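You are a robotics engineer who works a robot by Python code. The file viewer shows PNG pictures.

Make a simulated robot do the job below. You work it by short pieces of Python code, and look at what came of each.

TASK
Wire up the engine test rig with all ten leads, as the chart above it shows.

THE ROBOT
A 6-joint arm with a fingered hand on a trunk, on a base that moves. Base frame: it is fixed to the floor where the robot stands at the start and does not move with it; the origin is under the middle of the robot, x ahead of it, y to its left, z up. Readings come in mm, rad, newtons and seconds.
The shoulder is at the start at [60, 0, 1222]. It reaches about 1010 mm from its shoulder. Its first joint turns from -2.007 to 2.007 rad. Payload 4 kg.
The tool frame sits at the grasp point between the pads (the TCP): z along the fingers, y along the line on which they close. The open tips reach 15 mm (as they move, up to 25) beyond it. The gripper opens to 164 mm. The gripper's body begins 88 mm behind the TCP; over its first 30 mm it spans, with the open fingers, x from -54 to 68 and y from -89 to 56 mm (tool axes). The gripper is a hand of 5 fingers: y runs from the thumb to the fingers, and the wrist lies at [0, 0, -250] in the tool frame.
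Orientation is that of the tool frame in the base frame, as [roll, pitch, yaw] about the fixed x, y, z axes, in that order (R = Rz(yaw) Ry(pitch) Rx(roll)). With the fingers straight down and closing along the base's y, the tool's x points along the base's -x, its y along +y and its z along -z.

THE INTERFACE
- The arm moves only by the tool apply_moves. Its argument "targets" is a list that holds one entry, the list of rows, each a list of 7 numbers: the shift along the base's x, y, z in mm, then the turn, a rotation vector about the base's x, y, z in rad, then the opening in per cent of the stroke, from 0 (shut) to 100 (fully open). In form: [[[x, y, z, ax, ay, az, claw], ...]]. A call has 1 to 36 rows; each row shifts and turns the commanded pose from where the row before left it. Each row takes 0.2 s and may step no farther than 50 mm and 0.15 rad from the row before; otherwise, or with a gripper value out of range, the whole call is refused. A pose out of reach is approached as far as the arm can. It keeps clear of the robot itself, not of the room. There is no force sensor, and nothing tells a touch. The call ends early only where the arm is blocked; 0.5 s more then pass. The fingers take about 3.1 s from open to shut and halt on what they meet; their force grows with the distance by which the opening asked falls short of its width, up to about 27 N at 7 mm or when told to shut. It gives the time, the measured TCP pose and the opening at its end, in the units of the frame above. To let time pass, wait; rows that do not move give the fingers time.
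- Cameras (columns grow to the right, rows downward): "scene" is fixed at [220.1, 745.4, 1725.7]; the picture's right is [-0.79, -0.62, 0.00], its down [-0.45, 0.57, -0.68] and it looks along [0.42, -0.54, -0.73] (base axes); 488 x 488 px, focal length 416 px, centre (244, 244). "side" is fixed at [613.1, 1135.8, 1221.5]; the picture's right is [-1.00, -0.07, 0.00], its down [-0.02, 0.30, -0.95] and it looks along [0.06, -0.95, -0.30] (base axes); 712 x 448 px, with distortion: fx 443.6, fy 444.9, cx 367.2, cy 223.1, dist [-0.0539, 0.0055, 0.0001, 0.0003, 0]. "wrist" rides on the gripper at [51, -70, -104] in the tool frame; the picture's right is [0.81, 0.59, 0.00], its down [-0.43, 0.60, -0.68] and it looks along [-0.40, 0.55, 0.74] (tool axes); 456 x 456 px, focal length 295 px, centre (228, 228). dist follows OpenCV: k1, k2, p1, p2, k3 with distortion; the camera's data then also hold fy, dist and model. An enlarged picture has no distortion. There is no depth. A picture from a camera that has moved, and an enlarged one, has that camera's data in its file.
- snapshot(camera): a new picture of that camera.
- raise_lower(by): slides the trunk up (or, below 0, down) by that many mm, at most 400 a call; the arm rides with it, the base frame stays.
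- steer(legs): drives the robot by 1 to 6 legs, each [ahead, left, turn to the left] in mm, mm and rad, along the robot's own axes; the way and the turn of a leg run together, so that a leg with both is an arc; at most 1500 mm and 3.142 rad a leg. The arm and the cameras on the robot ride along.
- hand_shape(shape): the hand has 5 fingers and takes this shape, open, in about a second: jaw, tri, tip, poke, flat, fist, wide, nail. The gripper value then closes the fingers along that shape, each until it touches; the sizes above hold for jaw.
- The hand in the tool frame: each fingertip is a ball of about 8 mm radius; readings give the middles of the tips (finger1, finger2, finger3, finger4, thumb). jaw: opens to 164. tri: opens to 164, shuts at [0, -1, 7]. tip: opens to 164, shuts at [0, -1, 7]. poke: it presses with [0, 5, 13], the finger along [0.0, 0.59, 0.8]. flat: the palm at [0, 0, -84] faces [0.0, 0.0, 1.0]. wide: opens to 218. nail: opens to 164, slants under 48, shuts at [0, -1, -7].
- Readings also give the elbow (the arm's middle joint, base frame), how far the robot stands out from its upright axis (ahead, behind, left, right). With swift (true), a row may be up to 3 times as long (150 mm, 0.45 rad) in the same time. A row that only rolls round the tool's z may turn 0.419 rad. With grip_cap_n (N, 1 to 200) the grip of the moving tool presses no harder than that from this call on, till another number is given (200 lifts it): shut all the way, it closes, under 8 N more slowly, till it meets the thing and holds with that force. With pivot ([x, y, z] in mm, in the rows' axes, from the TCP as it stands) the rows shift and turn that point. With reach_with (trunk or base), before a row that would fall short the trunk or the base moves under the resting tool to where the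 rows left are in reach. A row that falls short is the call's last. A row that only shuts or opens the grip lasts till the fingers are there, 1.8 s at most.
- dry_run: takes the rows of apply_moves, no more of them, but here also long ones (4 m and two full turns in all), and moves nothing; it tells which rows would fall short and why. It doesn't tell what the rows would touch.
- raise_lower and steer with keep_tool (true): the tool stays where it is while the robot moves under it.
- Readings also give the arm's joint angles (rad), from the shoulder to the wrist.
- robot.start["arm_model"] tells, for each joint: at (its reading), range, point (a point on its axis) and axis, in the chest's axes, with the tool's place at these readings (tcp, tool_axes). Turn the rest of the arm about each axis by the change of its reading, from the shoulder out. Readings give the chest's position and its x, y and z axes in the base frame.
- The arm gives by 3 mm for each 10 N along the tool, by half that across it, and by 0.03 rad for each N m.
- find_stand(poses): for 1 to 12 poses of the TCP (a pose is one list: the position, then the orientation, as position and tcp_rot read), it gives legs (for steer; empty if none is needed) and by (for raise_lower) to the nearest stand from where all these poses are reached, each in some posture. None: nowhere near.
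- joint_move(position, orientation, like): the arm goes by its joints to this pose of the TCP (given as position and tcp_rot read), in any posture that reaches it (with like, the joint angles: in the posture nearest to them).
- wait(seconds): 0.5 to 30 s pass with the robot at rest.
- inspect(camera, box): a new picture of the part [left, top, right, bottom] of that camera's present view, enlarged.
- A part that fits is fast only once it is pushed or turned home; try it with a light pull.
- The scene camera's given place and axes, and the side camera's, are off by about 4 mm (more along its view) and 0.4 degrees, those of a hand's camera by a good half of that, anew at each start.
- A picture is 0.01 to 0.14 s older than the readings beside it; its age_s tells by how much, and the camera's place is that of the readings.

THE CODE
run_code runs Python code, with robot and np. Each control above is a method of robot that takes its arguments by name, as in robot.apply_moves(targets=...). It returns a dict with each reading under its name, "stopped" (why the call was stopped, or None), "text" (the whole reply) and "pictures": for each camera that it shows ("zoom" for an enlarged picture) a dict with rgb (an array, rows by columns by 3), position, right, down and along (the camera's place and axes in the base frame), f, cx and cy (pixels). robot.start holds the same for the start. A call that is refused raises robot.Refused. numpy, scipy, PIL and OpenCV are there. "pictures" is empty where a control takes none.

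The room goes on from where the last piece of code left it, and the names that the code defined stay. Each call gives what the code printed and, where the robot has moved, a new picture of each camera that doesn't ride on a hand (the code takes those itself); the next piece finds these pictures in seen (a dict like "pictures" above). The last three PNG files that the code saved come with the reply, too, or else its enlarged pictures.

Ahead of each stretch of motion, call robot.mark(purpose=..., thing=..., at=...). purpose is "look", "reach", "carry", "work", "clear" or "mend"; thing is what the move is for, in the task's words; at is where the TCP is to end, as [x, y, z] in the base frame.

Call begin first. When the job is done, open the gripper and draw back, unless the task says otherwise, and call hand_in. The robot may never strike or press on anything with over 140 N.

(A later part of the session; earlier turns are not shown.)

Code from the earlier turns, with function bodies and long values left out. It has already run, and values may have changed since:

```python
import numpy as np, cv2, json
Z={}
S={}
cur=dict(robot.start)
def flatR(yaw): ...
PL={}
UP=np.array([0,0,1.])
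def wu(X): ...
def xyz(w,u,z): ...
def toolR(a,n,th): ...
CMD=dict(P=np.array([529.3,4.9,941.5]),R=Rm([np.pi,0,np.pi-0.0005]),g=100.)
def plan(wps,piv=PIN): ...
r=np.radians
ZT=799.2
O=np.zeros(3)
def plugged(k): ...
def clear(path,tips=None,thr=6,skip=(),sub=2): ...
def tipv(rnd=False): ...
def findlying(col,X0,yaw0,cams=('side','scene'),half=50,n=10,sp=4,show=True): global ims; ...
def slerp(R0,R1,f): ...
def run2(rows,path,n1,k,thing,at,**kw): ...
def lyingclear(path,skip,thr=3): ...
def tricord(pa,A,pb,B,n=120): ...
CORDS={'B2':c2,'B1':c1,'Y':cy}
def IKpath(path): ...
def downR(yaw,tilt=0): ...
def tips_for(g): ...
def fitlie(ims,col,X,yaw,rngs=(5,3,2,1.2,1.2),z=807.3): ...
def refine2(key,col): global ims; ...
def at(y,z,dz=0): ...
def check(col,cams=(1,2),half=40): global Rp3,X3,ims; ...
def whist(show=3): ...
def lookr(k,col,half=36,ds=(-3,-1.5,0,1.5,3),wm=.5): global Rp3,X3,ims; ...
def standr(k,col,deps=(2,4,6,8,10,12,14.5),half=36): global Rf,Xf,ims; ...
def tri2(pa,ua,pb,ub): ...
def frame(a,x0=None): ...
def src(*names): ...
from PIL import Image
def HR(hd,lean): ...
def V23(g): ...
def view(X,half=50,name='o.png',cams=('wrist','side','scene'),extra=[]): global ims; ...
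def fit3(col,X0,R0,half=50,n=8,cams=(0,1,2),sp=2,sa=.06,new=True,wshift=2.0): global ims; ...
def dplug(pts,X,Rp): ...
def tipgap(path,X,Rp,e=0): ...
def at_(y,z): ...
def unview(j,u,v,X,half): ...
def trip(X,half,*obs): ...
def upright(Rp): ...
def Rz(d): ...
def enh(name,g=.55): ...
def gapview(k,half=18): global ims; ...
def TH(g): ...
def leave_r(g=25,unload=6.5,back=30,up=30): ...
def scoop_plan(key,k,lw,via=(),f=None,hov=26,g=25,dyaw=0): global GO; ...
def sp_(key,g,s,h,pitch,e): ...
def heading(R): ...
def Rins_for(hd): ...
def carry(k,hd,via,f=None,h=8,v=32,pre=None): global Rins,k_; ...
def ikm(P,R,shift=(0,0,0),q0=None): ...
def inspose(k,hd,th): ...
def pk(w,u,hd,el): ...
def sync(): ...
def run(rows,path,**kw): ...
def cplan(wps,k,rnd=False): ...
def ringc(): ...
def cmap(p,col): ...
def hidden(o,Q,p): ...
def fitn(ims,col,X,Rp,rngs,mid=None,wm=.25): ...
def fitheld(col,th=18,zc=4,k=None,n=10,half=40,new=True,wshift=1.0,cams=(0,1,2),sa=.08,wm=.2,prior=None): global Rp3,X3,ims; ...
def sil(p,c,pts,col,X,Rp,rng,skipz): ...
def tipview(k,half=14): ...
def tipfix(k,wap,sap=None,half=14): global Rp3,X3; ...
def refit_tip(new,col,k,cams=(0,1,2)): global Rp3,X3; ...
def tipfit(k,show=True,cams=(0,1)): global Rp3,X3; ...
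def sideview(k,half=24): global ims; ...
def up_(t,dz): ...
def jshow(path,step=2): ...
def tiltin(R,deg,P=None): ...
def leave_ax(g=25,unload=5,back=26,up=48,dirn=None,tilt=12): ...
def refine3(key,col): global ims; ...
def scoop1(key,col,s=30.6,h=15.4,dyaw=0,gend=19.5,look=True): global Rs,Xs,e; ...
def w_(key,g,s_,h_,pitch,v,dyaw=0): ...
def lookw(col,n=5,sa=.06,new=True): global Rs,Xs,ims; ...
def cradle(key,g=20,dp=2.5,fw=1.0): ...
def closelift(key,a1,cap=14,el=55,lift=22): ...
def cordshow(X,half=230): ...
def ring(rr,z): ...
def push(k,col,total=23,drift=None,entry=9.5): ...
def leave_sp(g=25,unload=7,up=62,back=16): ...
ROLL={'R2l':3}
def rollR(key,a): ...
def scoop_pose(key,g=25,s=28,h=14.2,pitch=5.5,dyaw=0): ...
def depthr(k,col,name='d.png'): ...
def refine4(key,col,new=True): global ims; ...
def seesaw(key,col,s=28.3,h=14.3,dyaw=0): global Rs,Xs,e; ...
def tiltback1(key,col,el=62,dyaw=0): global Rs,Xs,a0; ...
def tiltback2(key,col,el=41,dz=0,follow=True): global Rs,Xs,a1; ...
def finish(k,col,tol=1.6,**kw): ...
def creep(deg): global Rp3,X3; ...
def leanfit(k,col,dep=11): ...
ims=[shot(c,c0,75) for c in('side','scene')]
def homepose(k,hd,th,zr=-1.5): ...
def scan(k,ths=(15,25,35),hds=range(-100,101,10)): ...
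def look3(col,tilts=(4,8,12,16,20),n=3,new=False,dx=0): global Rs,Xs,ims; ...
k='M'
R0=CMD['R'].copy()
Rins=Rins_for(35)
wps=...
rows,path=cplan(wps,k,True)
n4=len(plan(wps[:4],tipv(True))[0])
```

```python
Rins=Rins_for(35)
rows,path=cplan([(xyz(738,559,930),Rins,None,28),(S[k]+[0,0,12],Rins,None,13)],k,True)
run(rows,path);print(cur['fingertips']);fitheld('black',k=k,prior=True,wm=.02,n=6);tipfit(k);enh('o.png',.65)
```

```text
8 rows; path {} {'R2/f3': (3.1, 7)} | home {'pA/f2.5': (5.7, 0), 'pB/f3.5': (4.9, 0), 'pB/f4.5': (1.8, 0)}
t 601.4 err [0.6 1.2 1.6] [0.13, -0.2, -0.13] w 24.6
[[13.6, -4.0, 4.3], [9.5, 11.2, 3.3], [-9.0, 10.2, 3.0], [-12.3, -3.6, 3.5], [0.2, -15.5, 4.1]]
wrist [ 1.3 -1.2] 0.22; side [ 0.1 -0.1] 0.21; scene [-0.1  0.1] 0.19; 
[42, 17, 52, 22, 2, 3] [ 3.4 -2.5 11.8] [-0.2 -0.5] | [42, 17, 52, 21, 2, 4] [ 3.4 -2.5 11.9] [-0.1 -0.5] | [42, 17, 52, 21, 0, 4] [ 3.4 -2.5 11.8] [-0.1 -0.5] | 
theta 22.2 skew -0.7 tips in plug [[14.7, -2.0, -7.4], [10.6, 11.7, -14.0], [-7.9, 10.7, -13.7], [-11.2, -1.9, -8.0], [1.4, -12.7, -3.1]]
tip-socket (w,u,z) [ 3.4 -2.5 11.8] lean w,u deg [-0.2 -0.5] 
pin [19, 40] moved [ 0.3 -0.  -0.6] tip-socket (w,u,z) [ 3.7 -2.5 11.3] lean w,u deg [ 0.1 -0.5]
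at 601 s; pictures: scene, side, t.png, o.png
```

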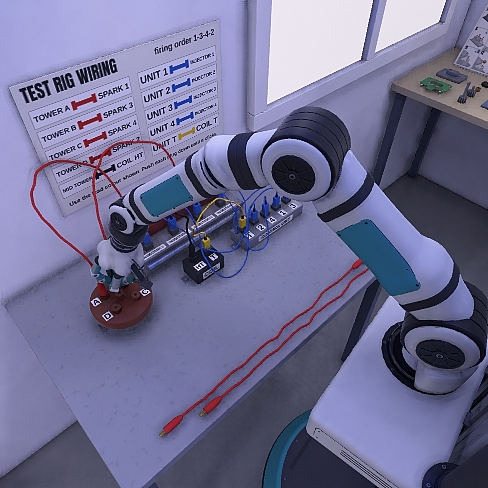

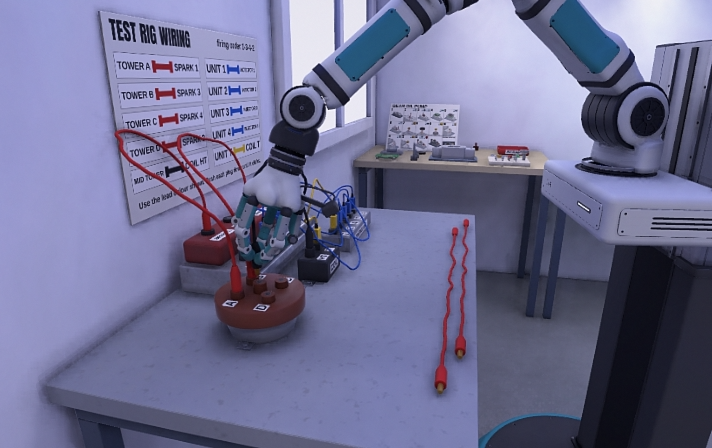

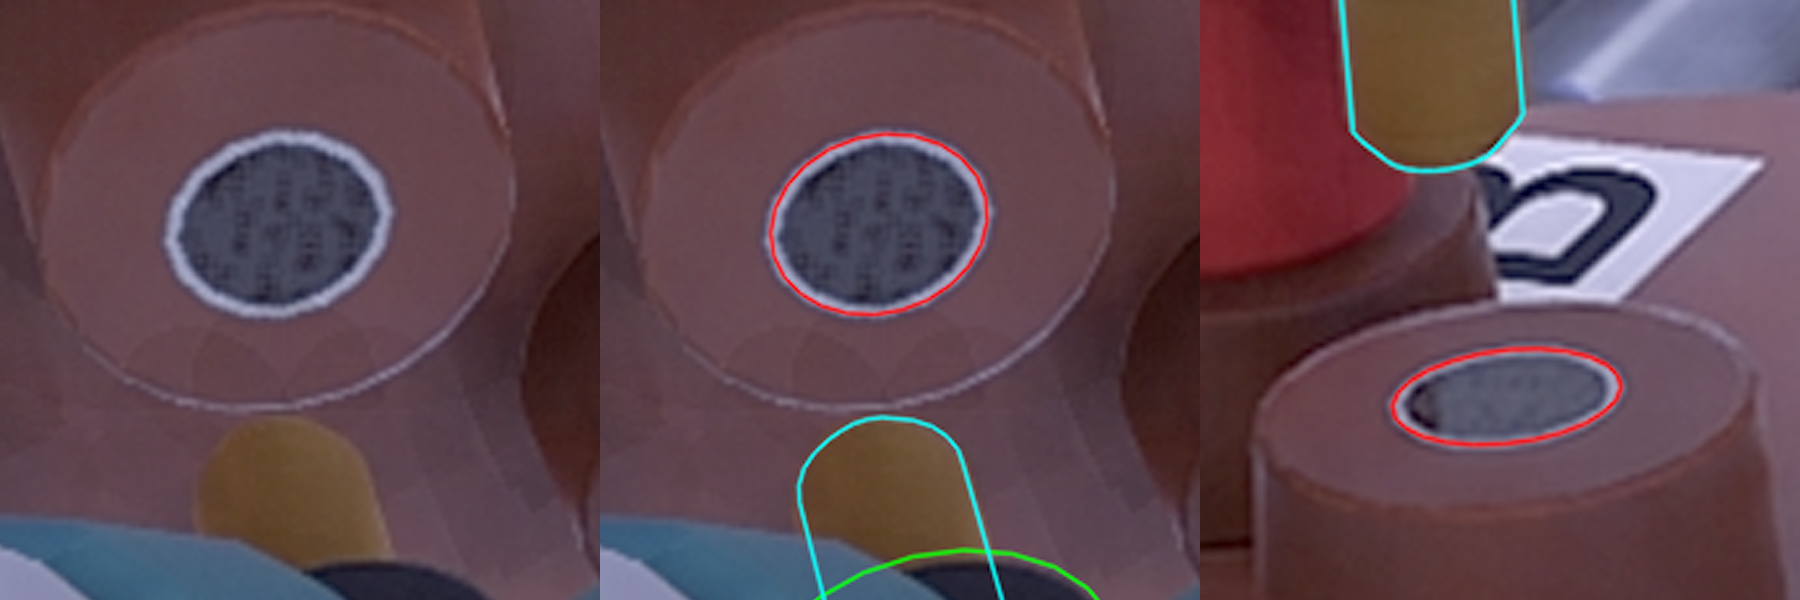

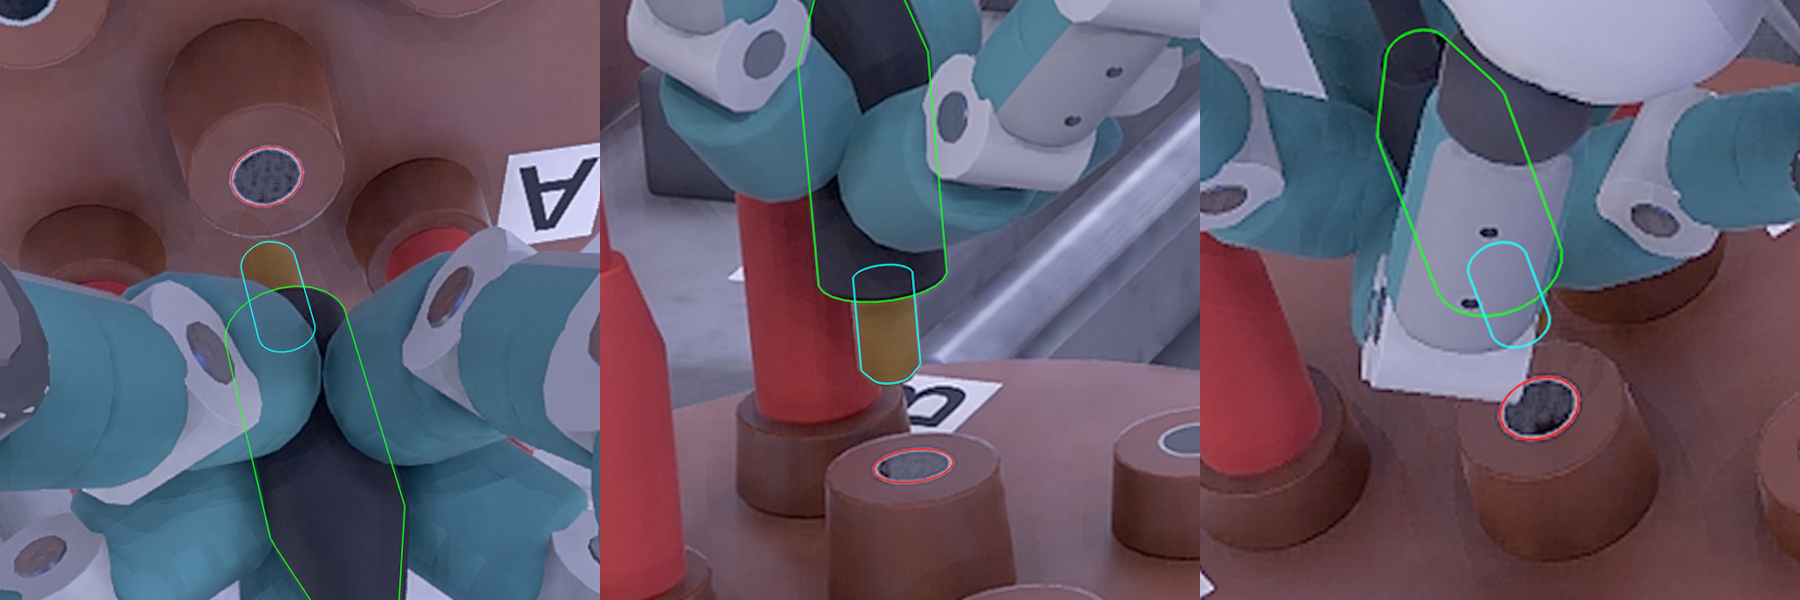

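```python
finish(k,'black')
```

```text
clear {} home {'pB/f4.5': (4.8, 0)}
t 602.5 err [-0.8  1.5  0.8] [-0.05, -0.19, -0.25] w 24.6
wrist [ 1.8 -2.3] 0.16; side [ 0.  -0.1] 0.19; scene no socket; 
[44, 16, 66, 21, 0, 0] [-0.4 -0.1  3.8] [0.1 0.2] | [43, 16, 59, 20, 0, 0] [-0.5 -0.2  3.8] [-0.1  0.1] | 
theta 21.7 skew -0.6 tips in plug [[15.5, -2.6, -6.7], [11.4, 11.1, -13.2], [-7.1, 10.1, -12.9], [-10.4, -2.5, -7.3], [2.2, -13.4, -2.4]]
tip-socket (w,u,z) [-0.4 -0.1  3.8] lean w,u deg [0.1 0.2] 
pin [19, 35] moved [ 0.2 -0.1 -0.6] tip-socket (w,u,z) [-0.3 -0.2  3.1] lean w,u deg [0.3 0.1] 
clear {}
t 604.1 err [0.4 1.6 3.2] [0.21, -0.24, -0.19] w 24.4
t 605.5 err [-0.4  0.5  7.5] [0.29, -0.4, -0.31] w 24.8
[[14.5, -3.5, 2.2], [9.5, 11.2, 3.3], [-8.1, 9.7, 2.2], [-11.6, -2.7, 2.6], [0.0, -14.0, 3.0]] -9.2
at 606 s; pictures: scene, side, t.png, o.png
```

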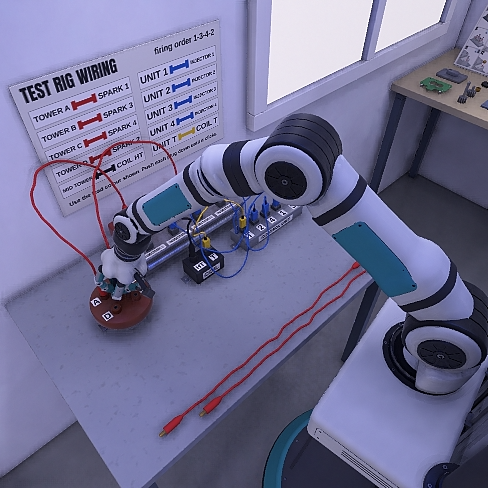

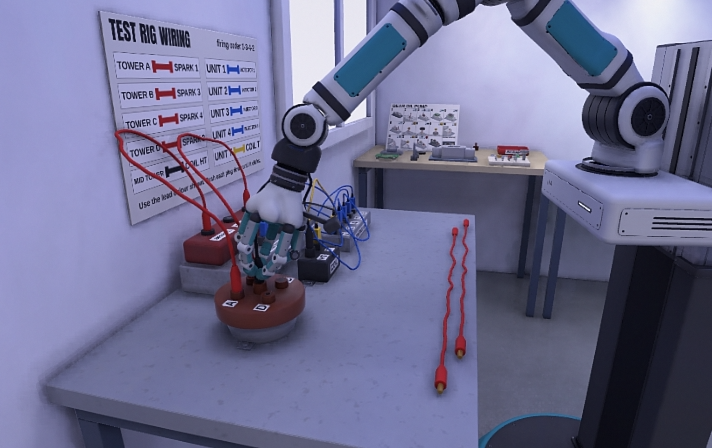

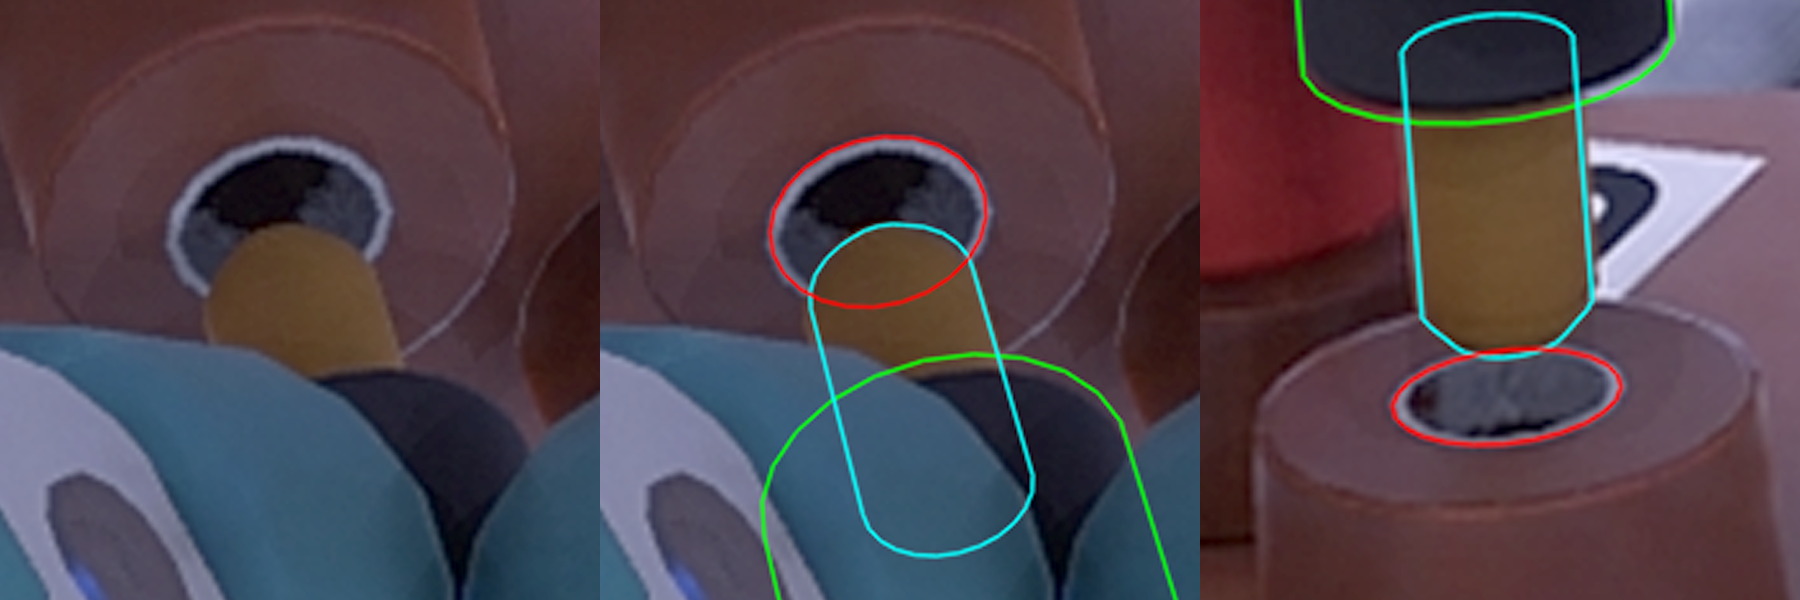

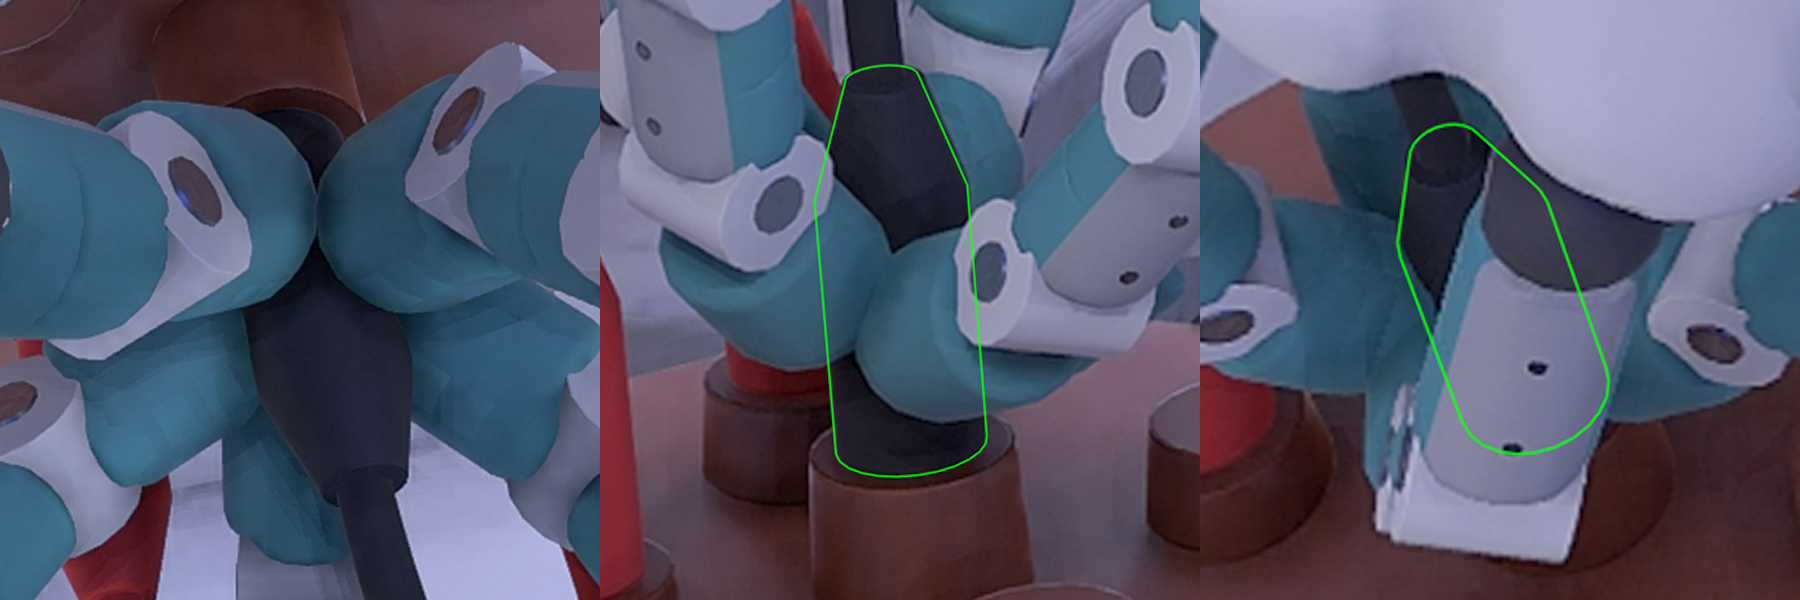

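```python
leanfit(k,'black',14);plugged(k)
cordshow(xyz(770,480,980),170)
w=robot.snapshot(camera='wrist')['pictures']['wrist']['rgb'];Image.fromarray(w).resize((912,912),Image.LANCZOS).save('w.png');enh('w.png',.75)
print('D');scan('D',ths=(15,28,40),hds=range(-100,81,10))
print('C');scan('C',ths=(15,28,40),hds=range(-100,81,10))
```

```text
[46, 65, 4] top leans (w,u) deg [-2.  2.] depth 14.2
D
15 -100:-8pM/f2.4(7) -90:-8pM/f2.4(11) -80:-8pM/f2.4(15) -70:-4pM/f2.4(18) -60:2pM/f2.5(23) -50:2R1/f2(27) -40:2R1/f2(31) -30:1pM/f3.5(35) -20:-4pM/f3.4(38) -10:-8pM/f3.5(42) 0:-9pM/f3.5(44) 10:-7pM/f3.4(47) 20:-3pM/f3.4(48) 30:4pM/f3.4(48) 40:1R1/f3(47) 50:-4pM/f4.5(46) 60:-9pM/f4.5(43) 70:-13pM/f4.4(40) 80:-10pM/f4.4(37)
28 -100:-4pM/f2.5(-11) -90:-4pM/f2.5(-3) -80:-2pM/f2.5(4) -70:2pM/f2.5(11) -60:6pM/f2.5(18) -50:9(24) -40:9(31) -30:6pM/f3.5(38) -20:1pM/f3.5(45) -10:-3pM/f3.5(52) 0:-5pM/f3.5(52) 10:-5pM/f3.5(50) 20:-2pM/f3.5(49) 30:0pM/f3.4(48) 40:3pM/f4.5(49) 50:-3pM/f4.5(51) 60:-8pM/f4.5(53) 70:-11pM/f4.5(49) 80:-10pM/f4.4(42)
40 -100:-1pM/f2.5(-99) -90:1pM/f2.5(-23) -80:4pM/f2.5(-8) -70:8pM/f2.5(2) -60:9(11) -50:9(19) -40:9(28) -30:9(36) -20:6pM/f3.5(44) -10:2pM/f3.5(49) 0:-0pM/f3.5(45) 10:-2pM/f3.5(42) 20:-2pM/f3.5(40) 30:0pM/f3.5(40) 40:3pM/f3.4(41) 50:-2pM/f4.5(43) 60:-8pM/f4.5(46) 70:-12pM/f4.5(48) 80:-10pM/f4.5(40)
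C
15 -100:1pB/f1.4(13) -90:-3pM/f1.4(16) -80:-10pM/f1.4(20) -70:-14pM/f1.4(24) -60:-9pM/f1.4(27) -50:-4pM/f1.5(31) -40:1pM/f1.5(35) -30:3pM/f2.4(39) -20:-4pM/f2.4(43) -10:-8pM/f2.4(46) 0:-8pM/f2.4(48) 10:-8pM/f2.4(50) 20:-3pM/f2.4(51) 30:2pM/f2.5(51) 40:2R2/f3(49) 50:3R2/f3(47) 60:1pM/f3.5(45) 70:-4pM/f3.4(41) 80:-8pM/f3.5(38)
28 -100:1R1/palm(-2) -90:-6pM/f1.4(4) -80:-11pM/f1.4(10) -70:-11pM/f1.5(17) -60:-8pM/f1.5(23) -50:-3pM/f1.5(30) -40:3pM/f1.5(37) -30:-0pM/f2.4(43) -20:-2pM/f2.4(50) -10:-4pM/f2.5(48) 0:-4pM/f2.5(45) 10:-1pM/f2.5(44) 20:2pM/f2.5(43) 30:7pM/f2.5(43) 40:9(44) 50:9(46) 60:5pM/f3.5(49) 70:1pM/f3.5(47) 80:-3pM/f3.5(41)
40 -100:-6R1/palm(-18) -90:-6pM/f1.4(-8) -80:-10pM/f1.4(1) -70:-11pM/f1.5(9) -60:-7pM/f1.5(17) -50:-2pM/f1.5(25) -40:2pM/f2.4(33) -30:0pM/f2.5(40) -20:-1pM/f2.5(46) -10:-1pM/f2.5(42) 0:1pM/f2.5(38) 10:4pM/f2.5(36) 20:8pM/f2.5(35) 30:9(35) 40:9(37) 50:9(39) 60:9(43) 70:6pM/f3.5(45) 80:2pM/f3.5(38)
at 606 s; pictures: cside.png, cscene.png, w.png
```

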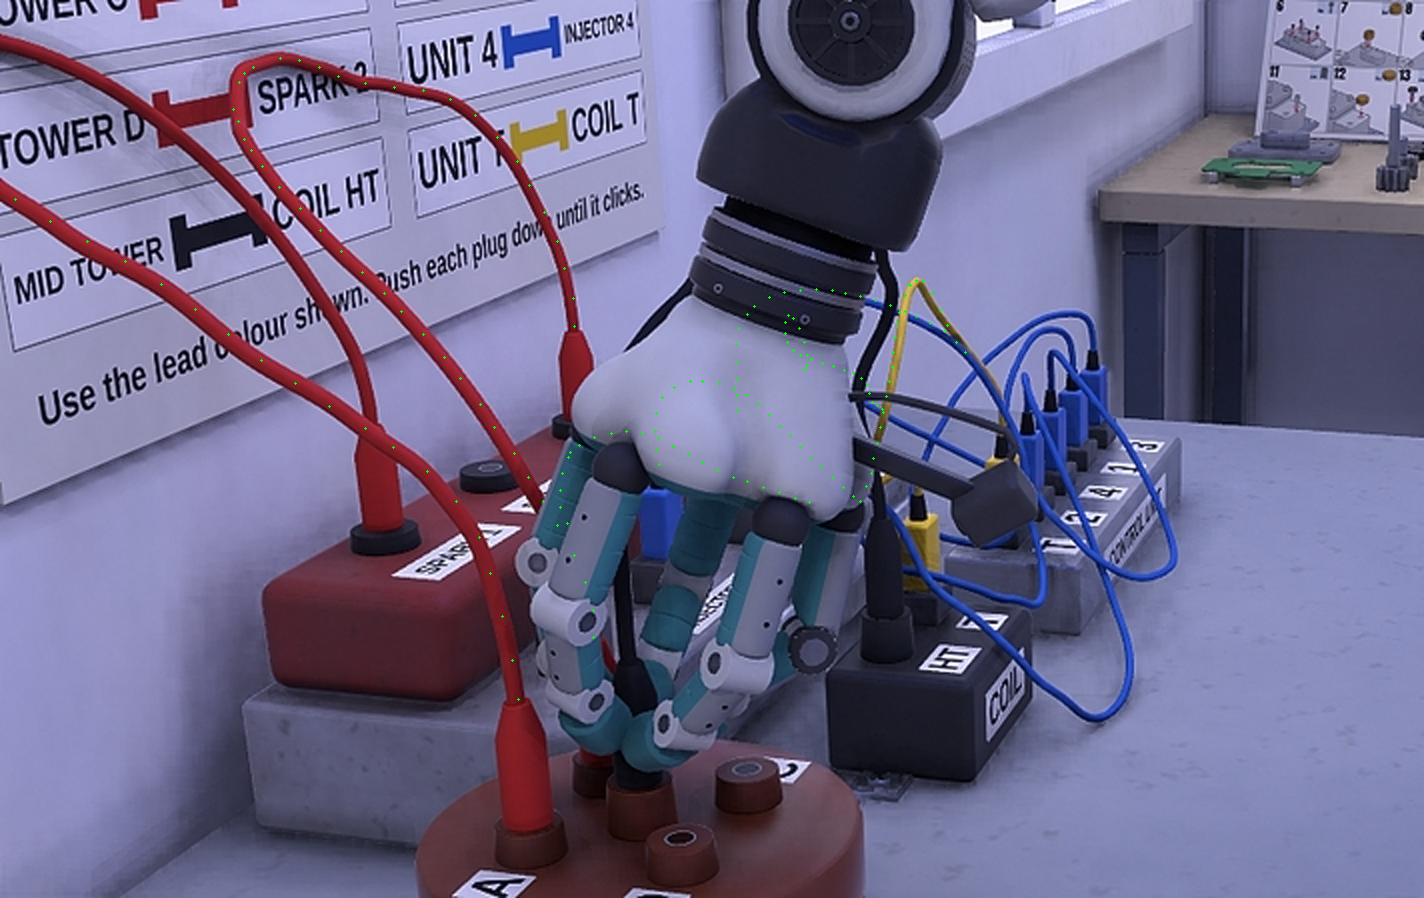

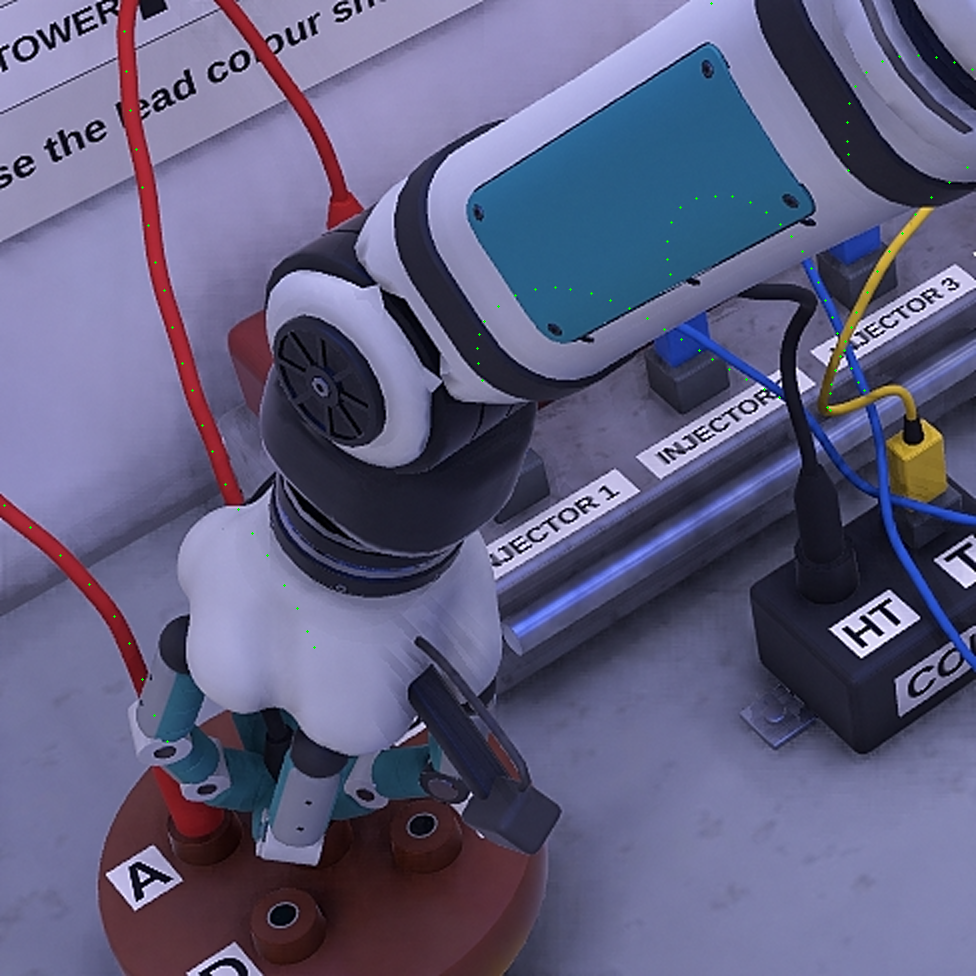

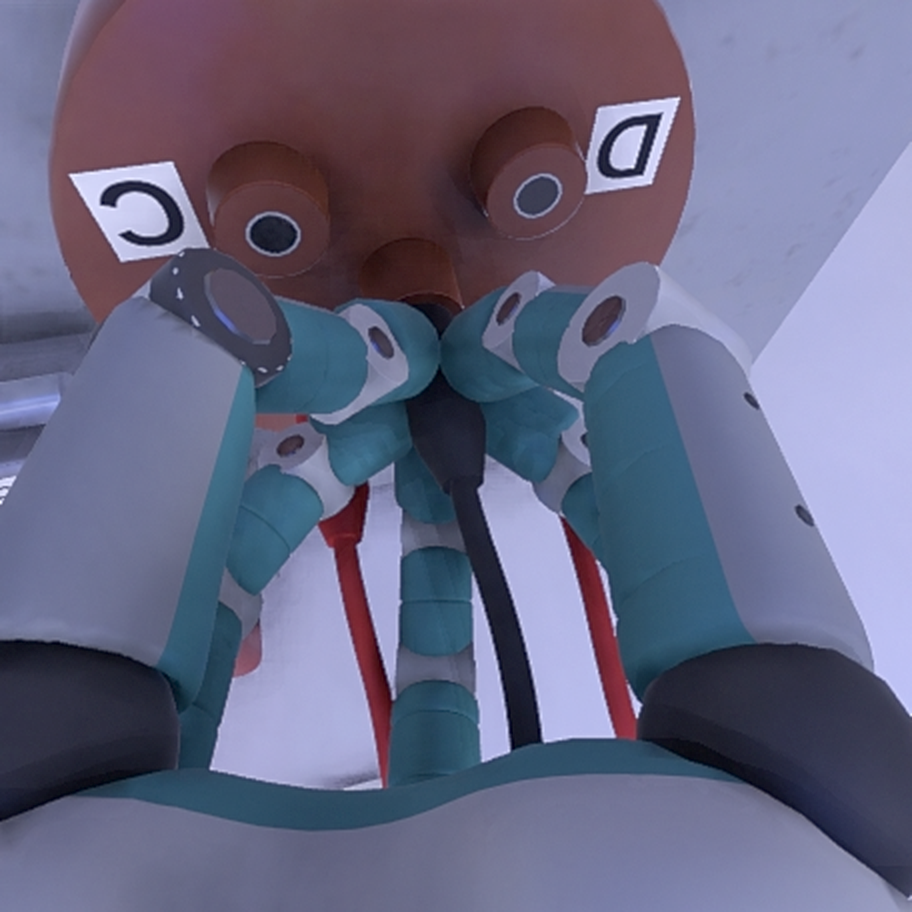

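```python
X,yaw=findlying('red',PL['R3l'][0],PL['R3l'][1],n=6,sp=2);X,yaw=fitlie(ims,'red',X,yaw);print(wu(X)-wu(PL['R3l'][0]),np.degrees(yaw)+9);PL['R3l']=(X,yaw)
hv=CMD['R'][:,1]*[1,1,0];hv/=np.linalg.norm(hv);P0=CMD['P']+[0,0,7]-hv*1.5
lw=[(P0,None,14,8),(P0+[0,0,8],None,16,8),(P0+[0,0,26]-3*hv,None,18,10),(P0+[0,0,48]-22*hv,None,23,15),(P0+[0,0,62]-48*hv,None,25,16)]
print(clear(plan(lw,O)[1],None,4))
ROLL['R3l']=0
path=scoop_plan('R3l','M',lw,via=[xyz(630,570,985),xyz(500,645,930)],f=[.2,.75]);jshow(path)
print(wu(PL['R4l'][0]))
```

```text
inliers 195 fit n [93, 141] mad 0.14 X(wu) [443.1 665.8 807. ] axis [-0.018, 0.999, -0.029]
[-0.5  0.   0.5] 91.36984793690696
{'pB/f4.6': (3.1, 1), 'pM/f1.7': (2.2, 0.5), 'pM/f2.7': (2.4, 0), 'pM/f3.7': (1.8, 0), 'pM/f4.7': (0.9, 0.5), 'pM/f5.7': (-0.6, 0.5)}
28 {'pB/f4.6': (4.2, 0), 'pM/f2.7': (3.4, 0.5), 'pM/f3.7': (2.6, 0.5), 'pM/f4.7': (3.7, 0), 'pM/f5.7': (3.2, 0)} {'R2/f3': (3.9, 0)} | pick {} {} every row is in reach
max step 12.0 at 11 J5 [26.0, 28.0, 29.0, 29.0, 27.0, 27.0, 28.0, 29.0, 31.0, 33.0, 33.0, 31.0, 29.0, 26.0] J4 [12.0, 12.0, 12.0, 12.0, 9.0, 3.0, -3.0, -6.0, -7.0, -5.0, -2.0, 1.0, 6.0, 9.0] J6 end 129.0 J3 max 118.0
[417.6 575.9 806.7]
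at 606 s; pictures: scene, side, o.png
```

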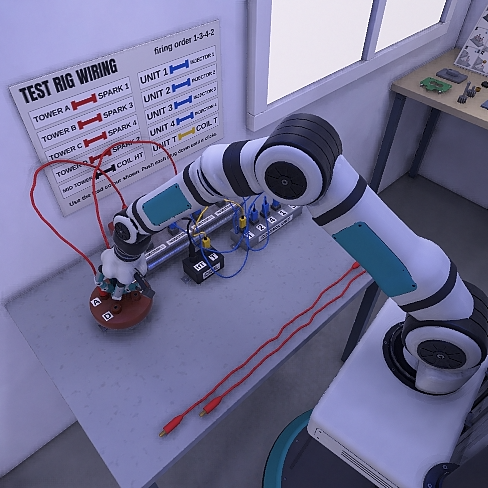

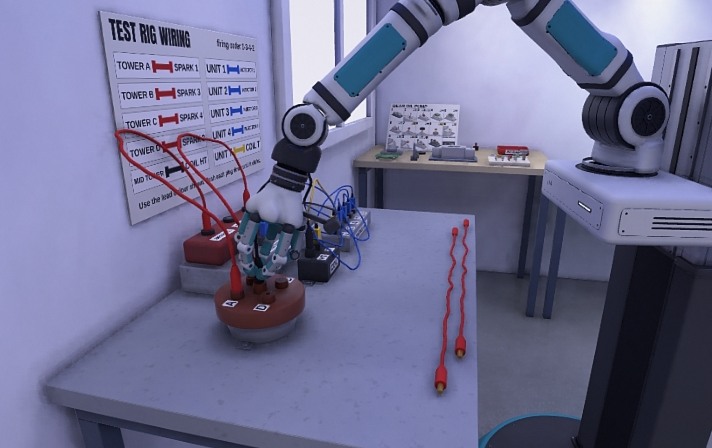

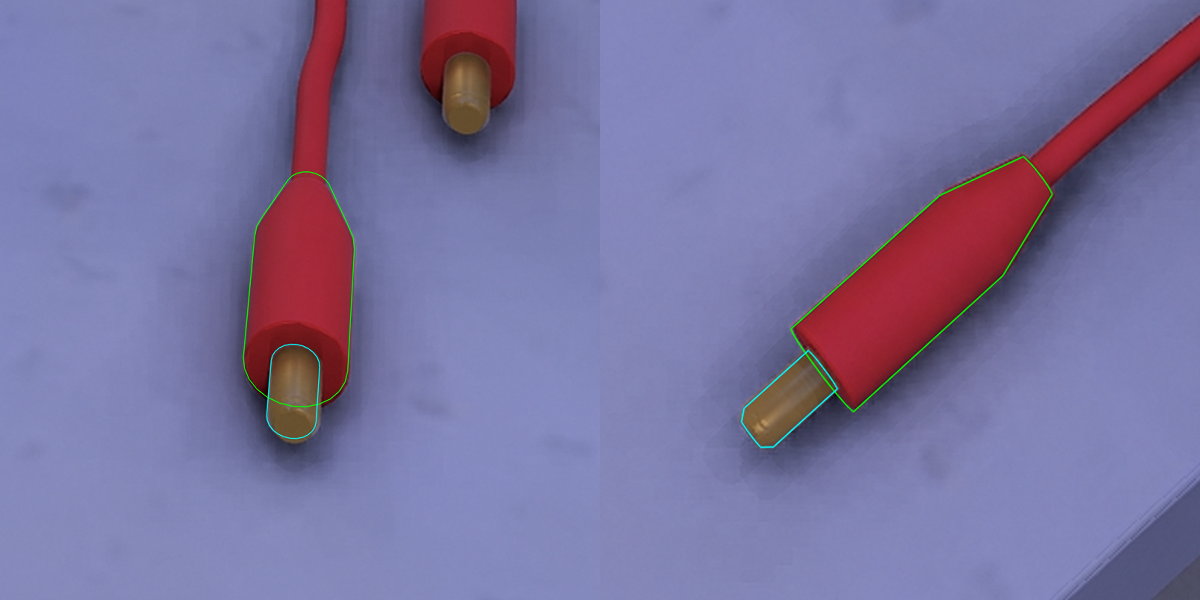

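```python
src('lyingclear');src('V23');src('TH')
X,yaw=PL['R3l'];a_=flatR(yaw)[:,2]
for roll in(0,3):
  ROLL['R3l']=roll
  for el,back in((62,10),(50,13),(41,15),(35,16)):
    for dy,dw in((0,0),(8,0),(0,10),(8,8)):
        b_=flatR(yaw+r(dy))[:,2];R_=rollR('R3l',b_)@toolR(b_,-UP,r(el));Q=X-a_*back+xyz(dw,0,0);Q[2]=ZT+13.5
        print(roll,el,dy,dw,lyingclear([(Q-R_@V23(20),R_,20)],['R3l']),end=' | ')
    print()
ROLL['R3l']=0
```

```text
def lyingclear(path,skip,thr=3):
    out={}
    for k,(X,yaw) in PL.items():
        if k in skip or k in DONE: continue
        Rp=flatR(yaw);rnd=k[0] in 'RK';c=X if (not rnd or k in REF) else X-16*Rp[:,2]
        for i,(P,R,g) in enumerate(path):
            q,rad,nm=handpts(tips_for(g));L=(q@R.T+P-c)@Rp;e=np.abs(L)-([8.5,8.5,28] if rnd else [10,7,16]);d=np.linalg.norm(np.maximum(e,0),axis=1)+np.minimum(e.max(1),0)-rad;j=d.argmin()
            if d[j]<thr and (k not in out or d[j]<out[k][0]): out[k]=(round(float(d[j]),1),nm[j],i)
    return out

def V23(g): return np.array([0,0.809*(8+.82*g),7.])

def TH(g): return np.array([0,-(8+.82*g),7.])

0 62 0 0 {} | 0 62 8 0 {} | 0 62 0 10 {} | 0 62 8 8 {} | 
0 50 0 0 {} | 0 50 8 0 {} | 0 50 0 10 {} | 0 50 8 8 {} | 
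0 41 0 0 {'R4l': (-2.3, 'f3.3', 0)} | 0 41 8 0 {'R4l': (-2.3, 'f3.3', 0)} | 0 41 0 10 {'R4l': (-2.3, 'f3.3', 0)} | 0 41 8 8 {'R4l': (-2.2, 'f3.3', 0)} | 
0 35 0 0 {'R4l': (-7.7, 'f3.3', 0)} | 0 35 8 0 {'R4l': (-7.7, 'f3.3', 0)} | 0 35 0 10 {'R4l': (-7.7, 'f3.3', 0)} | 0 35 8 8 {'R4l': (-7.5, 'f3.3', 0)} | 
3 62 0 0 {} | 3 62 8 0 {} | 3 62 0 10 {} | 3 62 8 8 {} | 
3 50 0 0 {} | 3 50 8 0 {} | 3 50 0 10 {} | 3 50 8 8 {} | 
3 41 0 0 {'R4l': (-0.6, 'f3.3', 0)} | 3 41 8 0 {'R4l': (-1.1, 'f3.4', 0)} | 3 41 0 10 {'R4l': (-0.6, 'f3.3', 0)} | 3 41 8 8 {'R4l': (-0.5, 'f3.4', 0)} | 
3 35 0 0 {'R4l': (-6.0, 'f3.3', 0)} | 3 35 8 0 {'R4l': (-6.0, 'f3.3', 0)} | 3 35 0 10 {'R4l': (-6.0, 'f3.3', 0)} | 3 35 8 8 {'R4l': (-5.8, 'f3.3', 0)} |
at 606 s; pictures: none, as the robot has not moved
```

```python
ROLL['R3l']=3
path=scoop_plan('R3l','M',lw,via=[xyz(630,570,985),xyz(500,645,930)],f=[.2,.75])
run2(*GO);depthr('M','black');refine4('R3l','red')
```

```text
28 {'pB/f4.6': (4.2, 0), 'pM/f2.7': (3.4, 0.5), 'pM/f3.7': (2.6, 0.5), 'pM/f4.7': (3.7, 0), 'pM/f5.7': (3.2, 0)} {'R2/f3': (3.9, 0)} | pick {} {} every row is in reach
t 607.6 err [-0.1  2.  -1.4] [0.29, -0.02, -0.19] w 42.1
t 612.1 err [-2.6  1.6  0.8] [-0.21, 0.3, 0.02] w 41.6
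M [130, 0, 103, 0] tip-socket (w,u,z) [ -0.4   0.4 -12.6] lean w,u deg [-0.3  0.7] 
119 moved [-1.7  2.7  0. ] -0.2
at 612 s; pictures: scene, side, d.png, o.png
```

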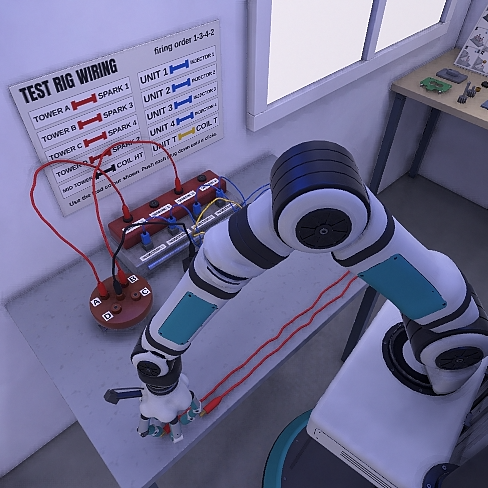

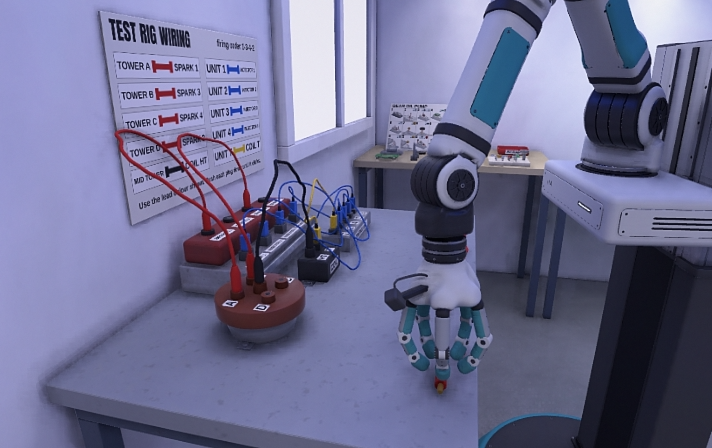

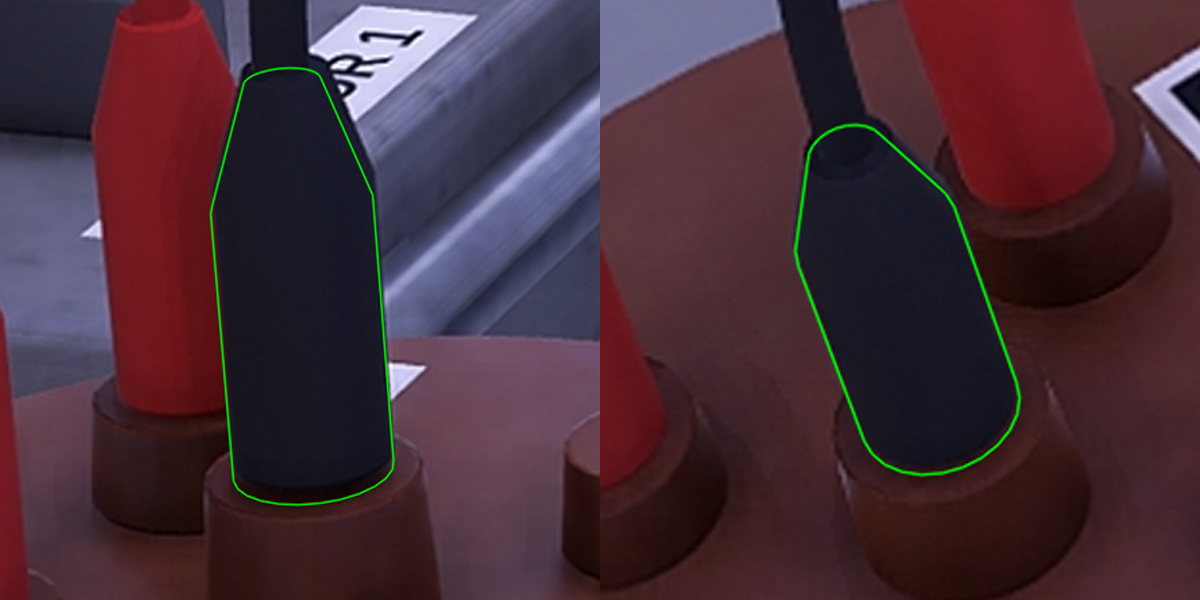

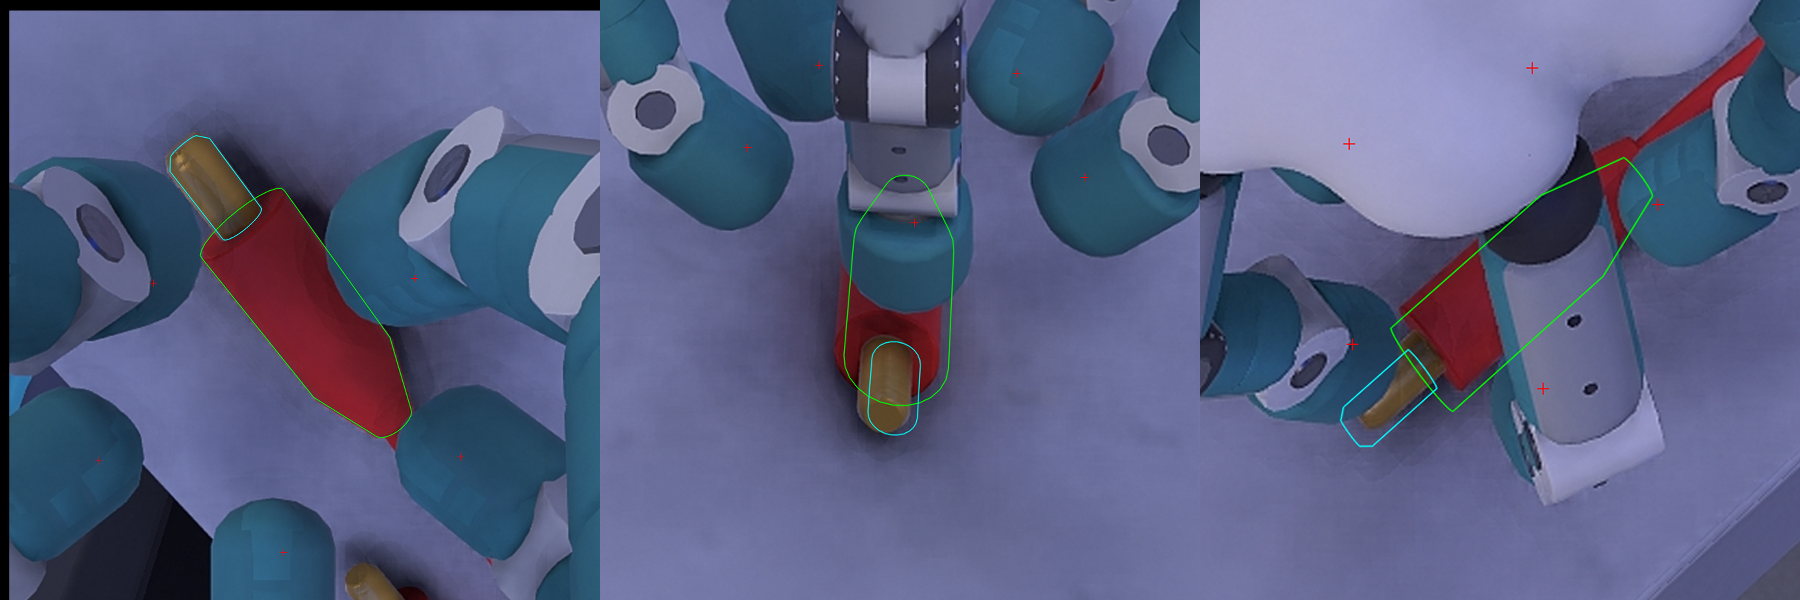

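```python
o=[]
for kk,cc in(('M','black'),('A','red'),('B','red')): o.append(depthr(kk,cc,None)[0])
Image.fromarray(np.hstack(o)).save('d.png');enh('d.png',.6)
cordshow(xyz(770,480,980),170)
```

```text
M [130, 0, 103, 0] tip-socket (w,u,z) [ -0.4   0.4 -12.6] lean w,u deg [-0.3  0.8] 
A [106, 0, 94, 0] tip-socket (w,u,z) [ -0.6   0.6 -14. ] lean w,u deg [-0.9  0.7] 
B [69, 0, 85, 0] tip-socket (w,u,z) [ -0.1   0.2 -13.2] lean w,u deg [-1.   0.5]
at 612 s; pictures: d.png, cside.png, cscene.png
```

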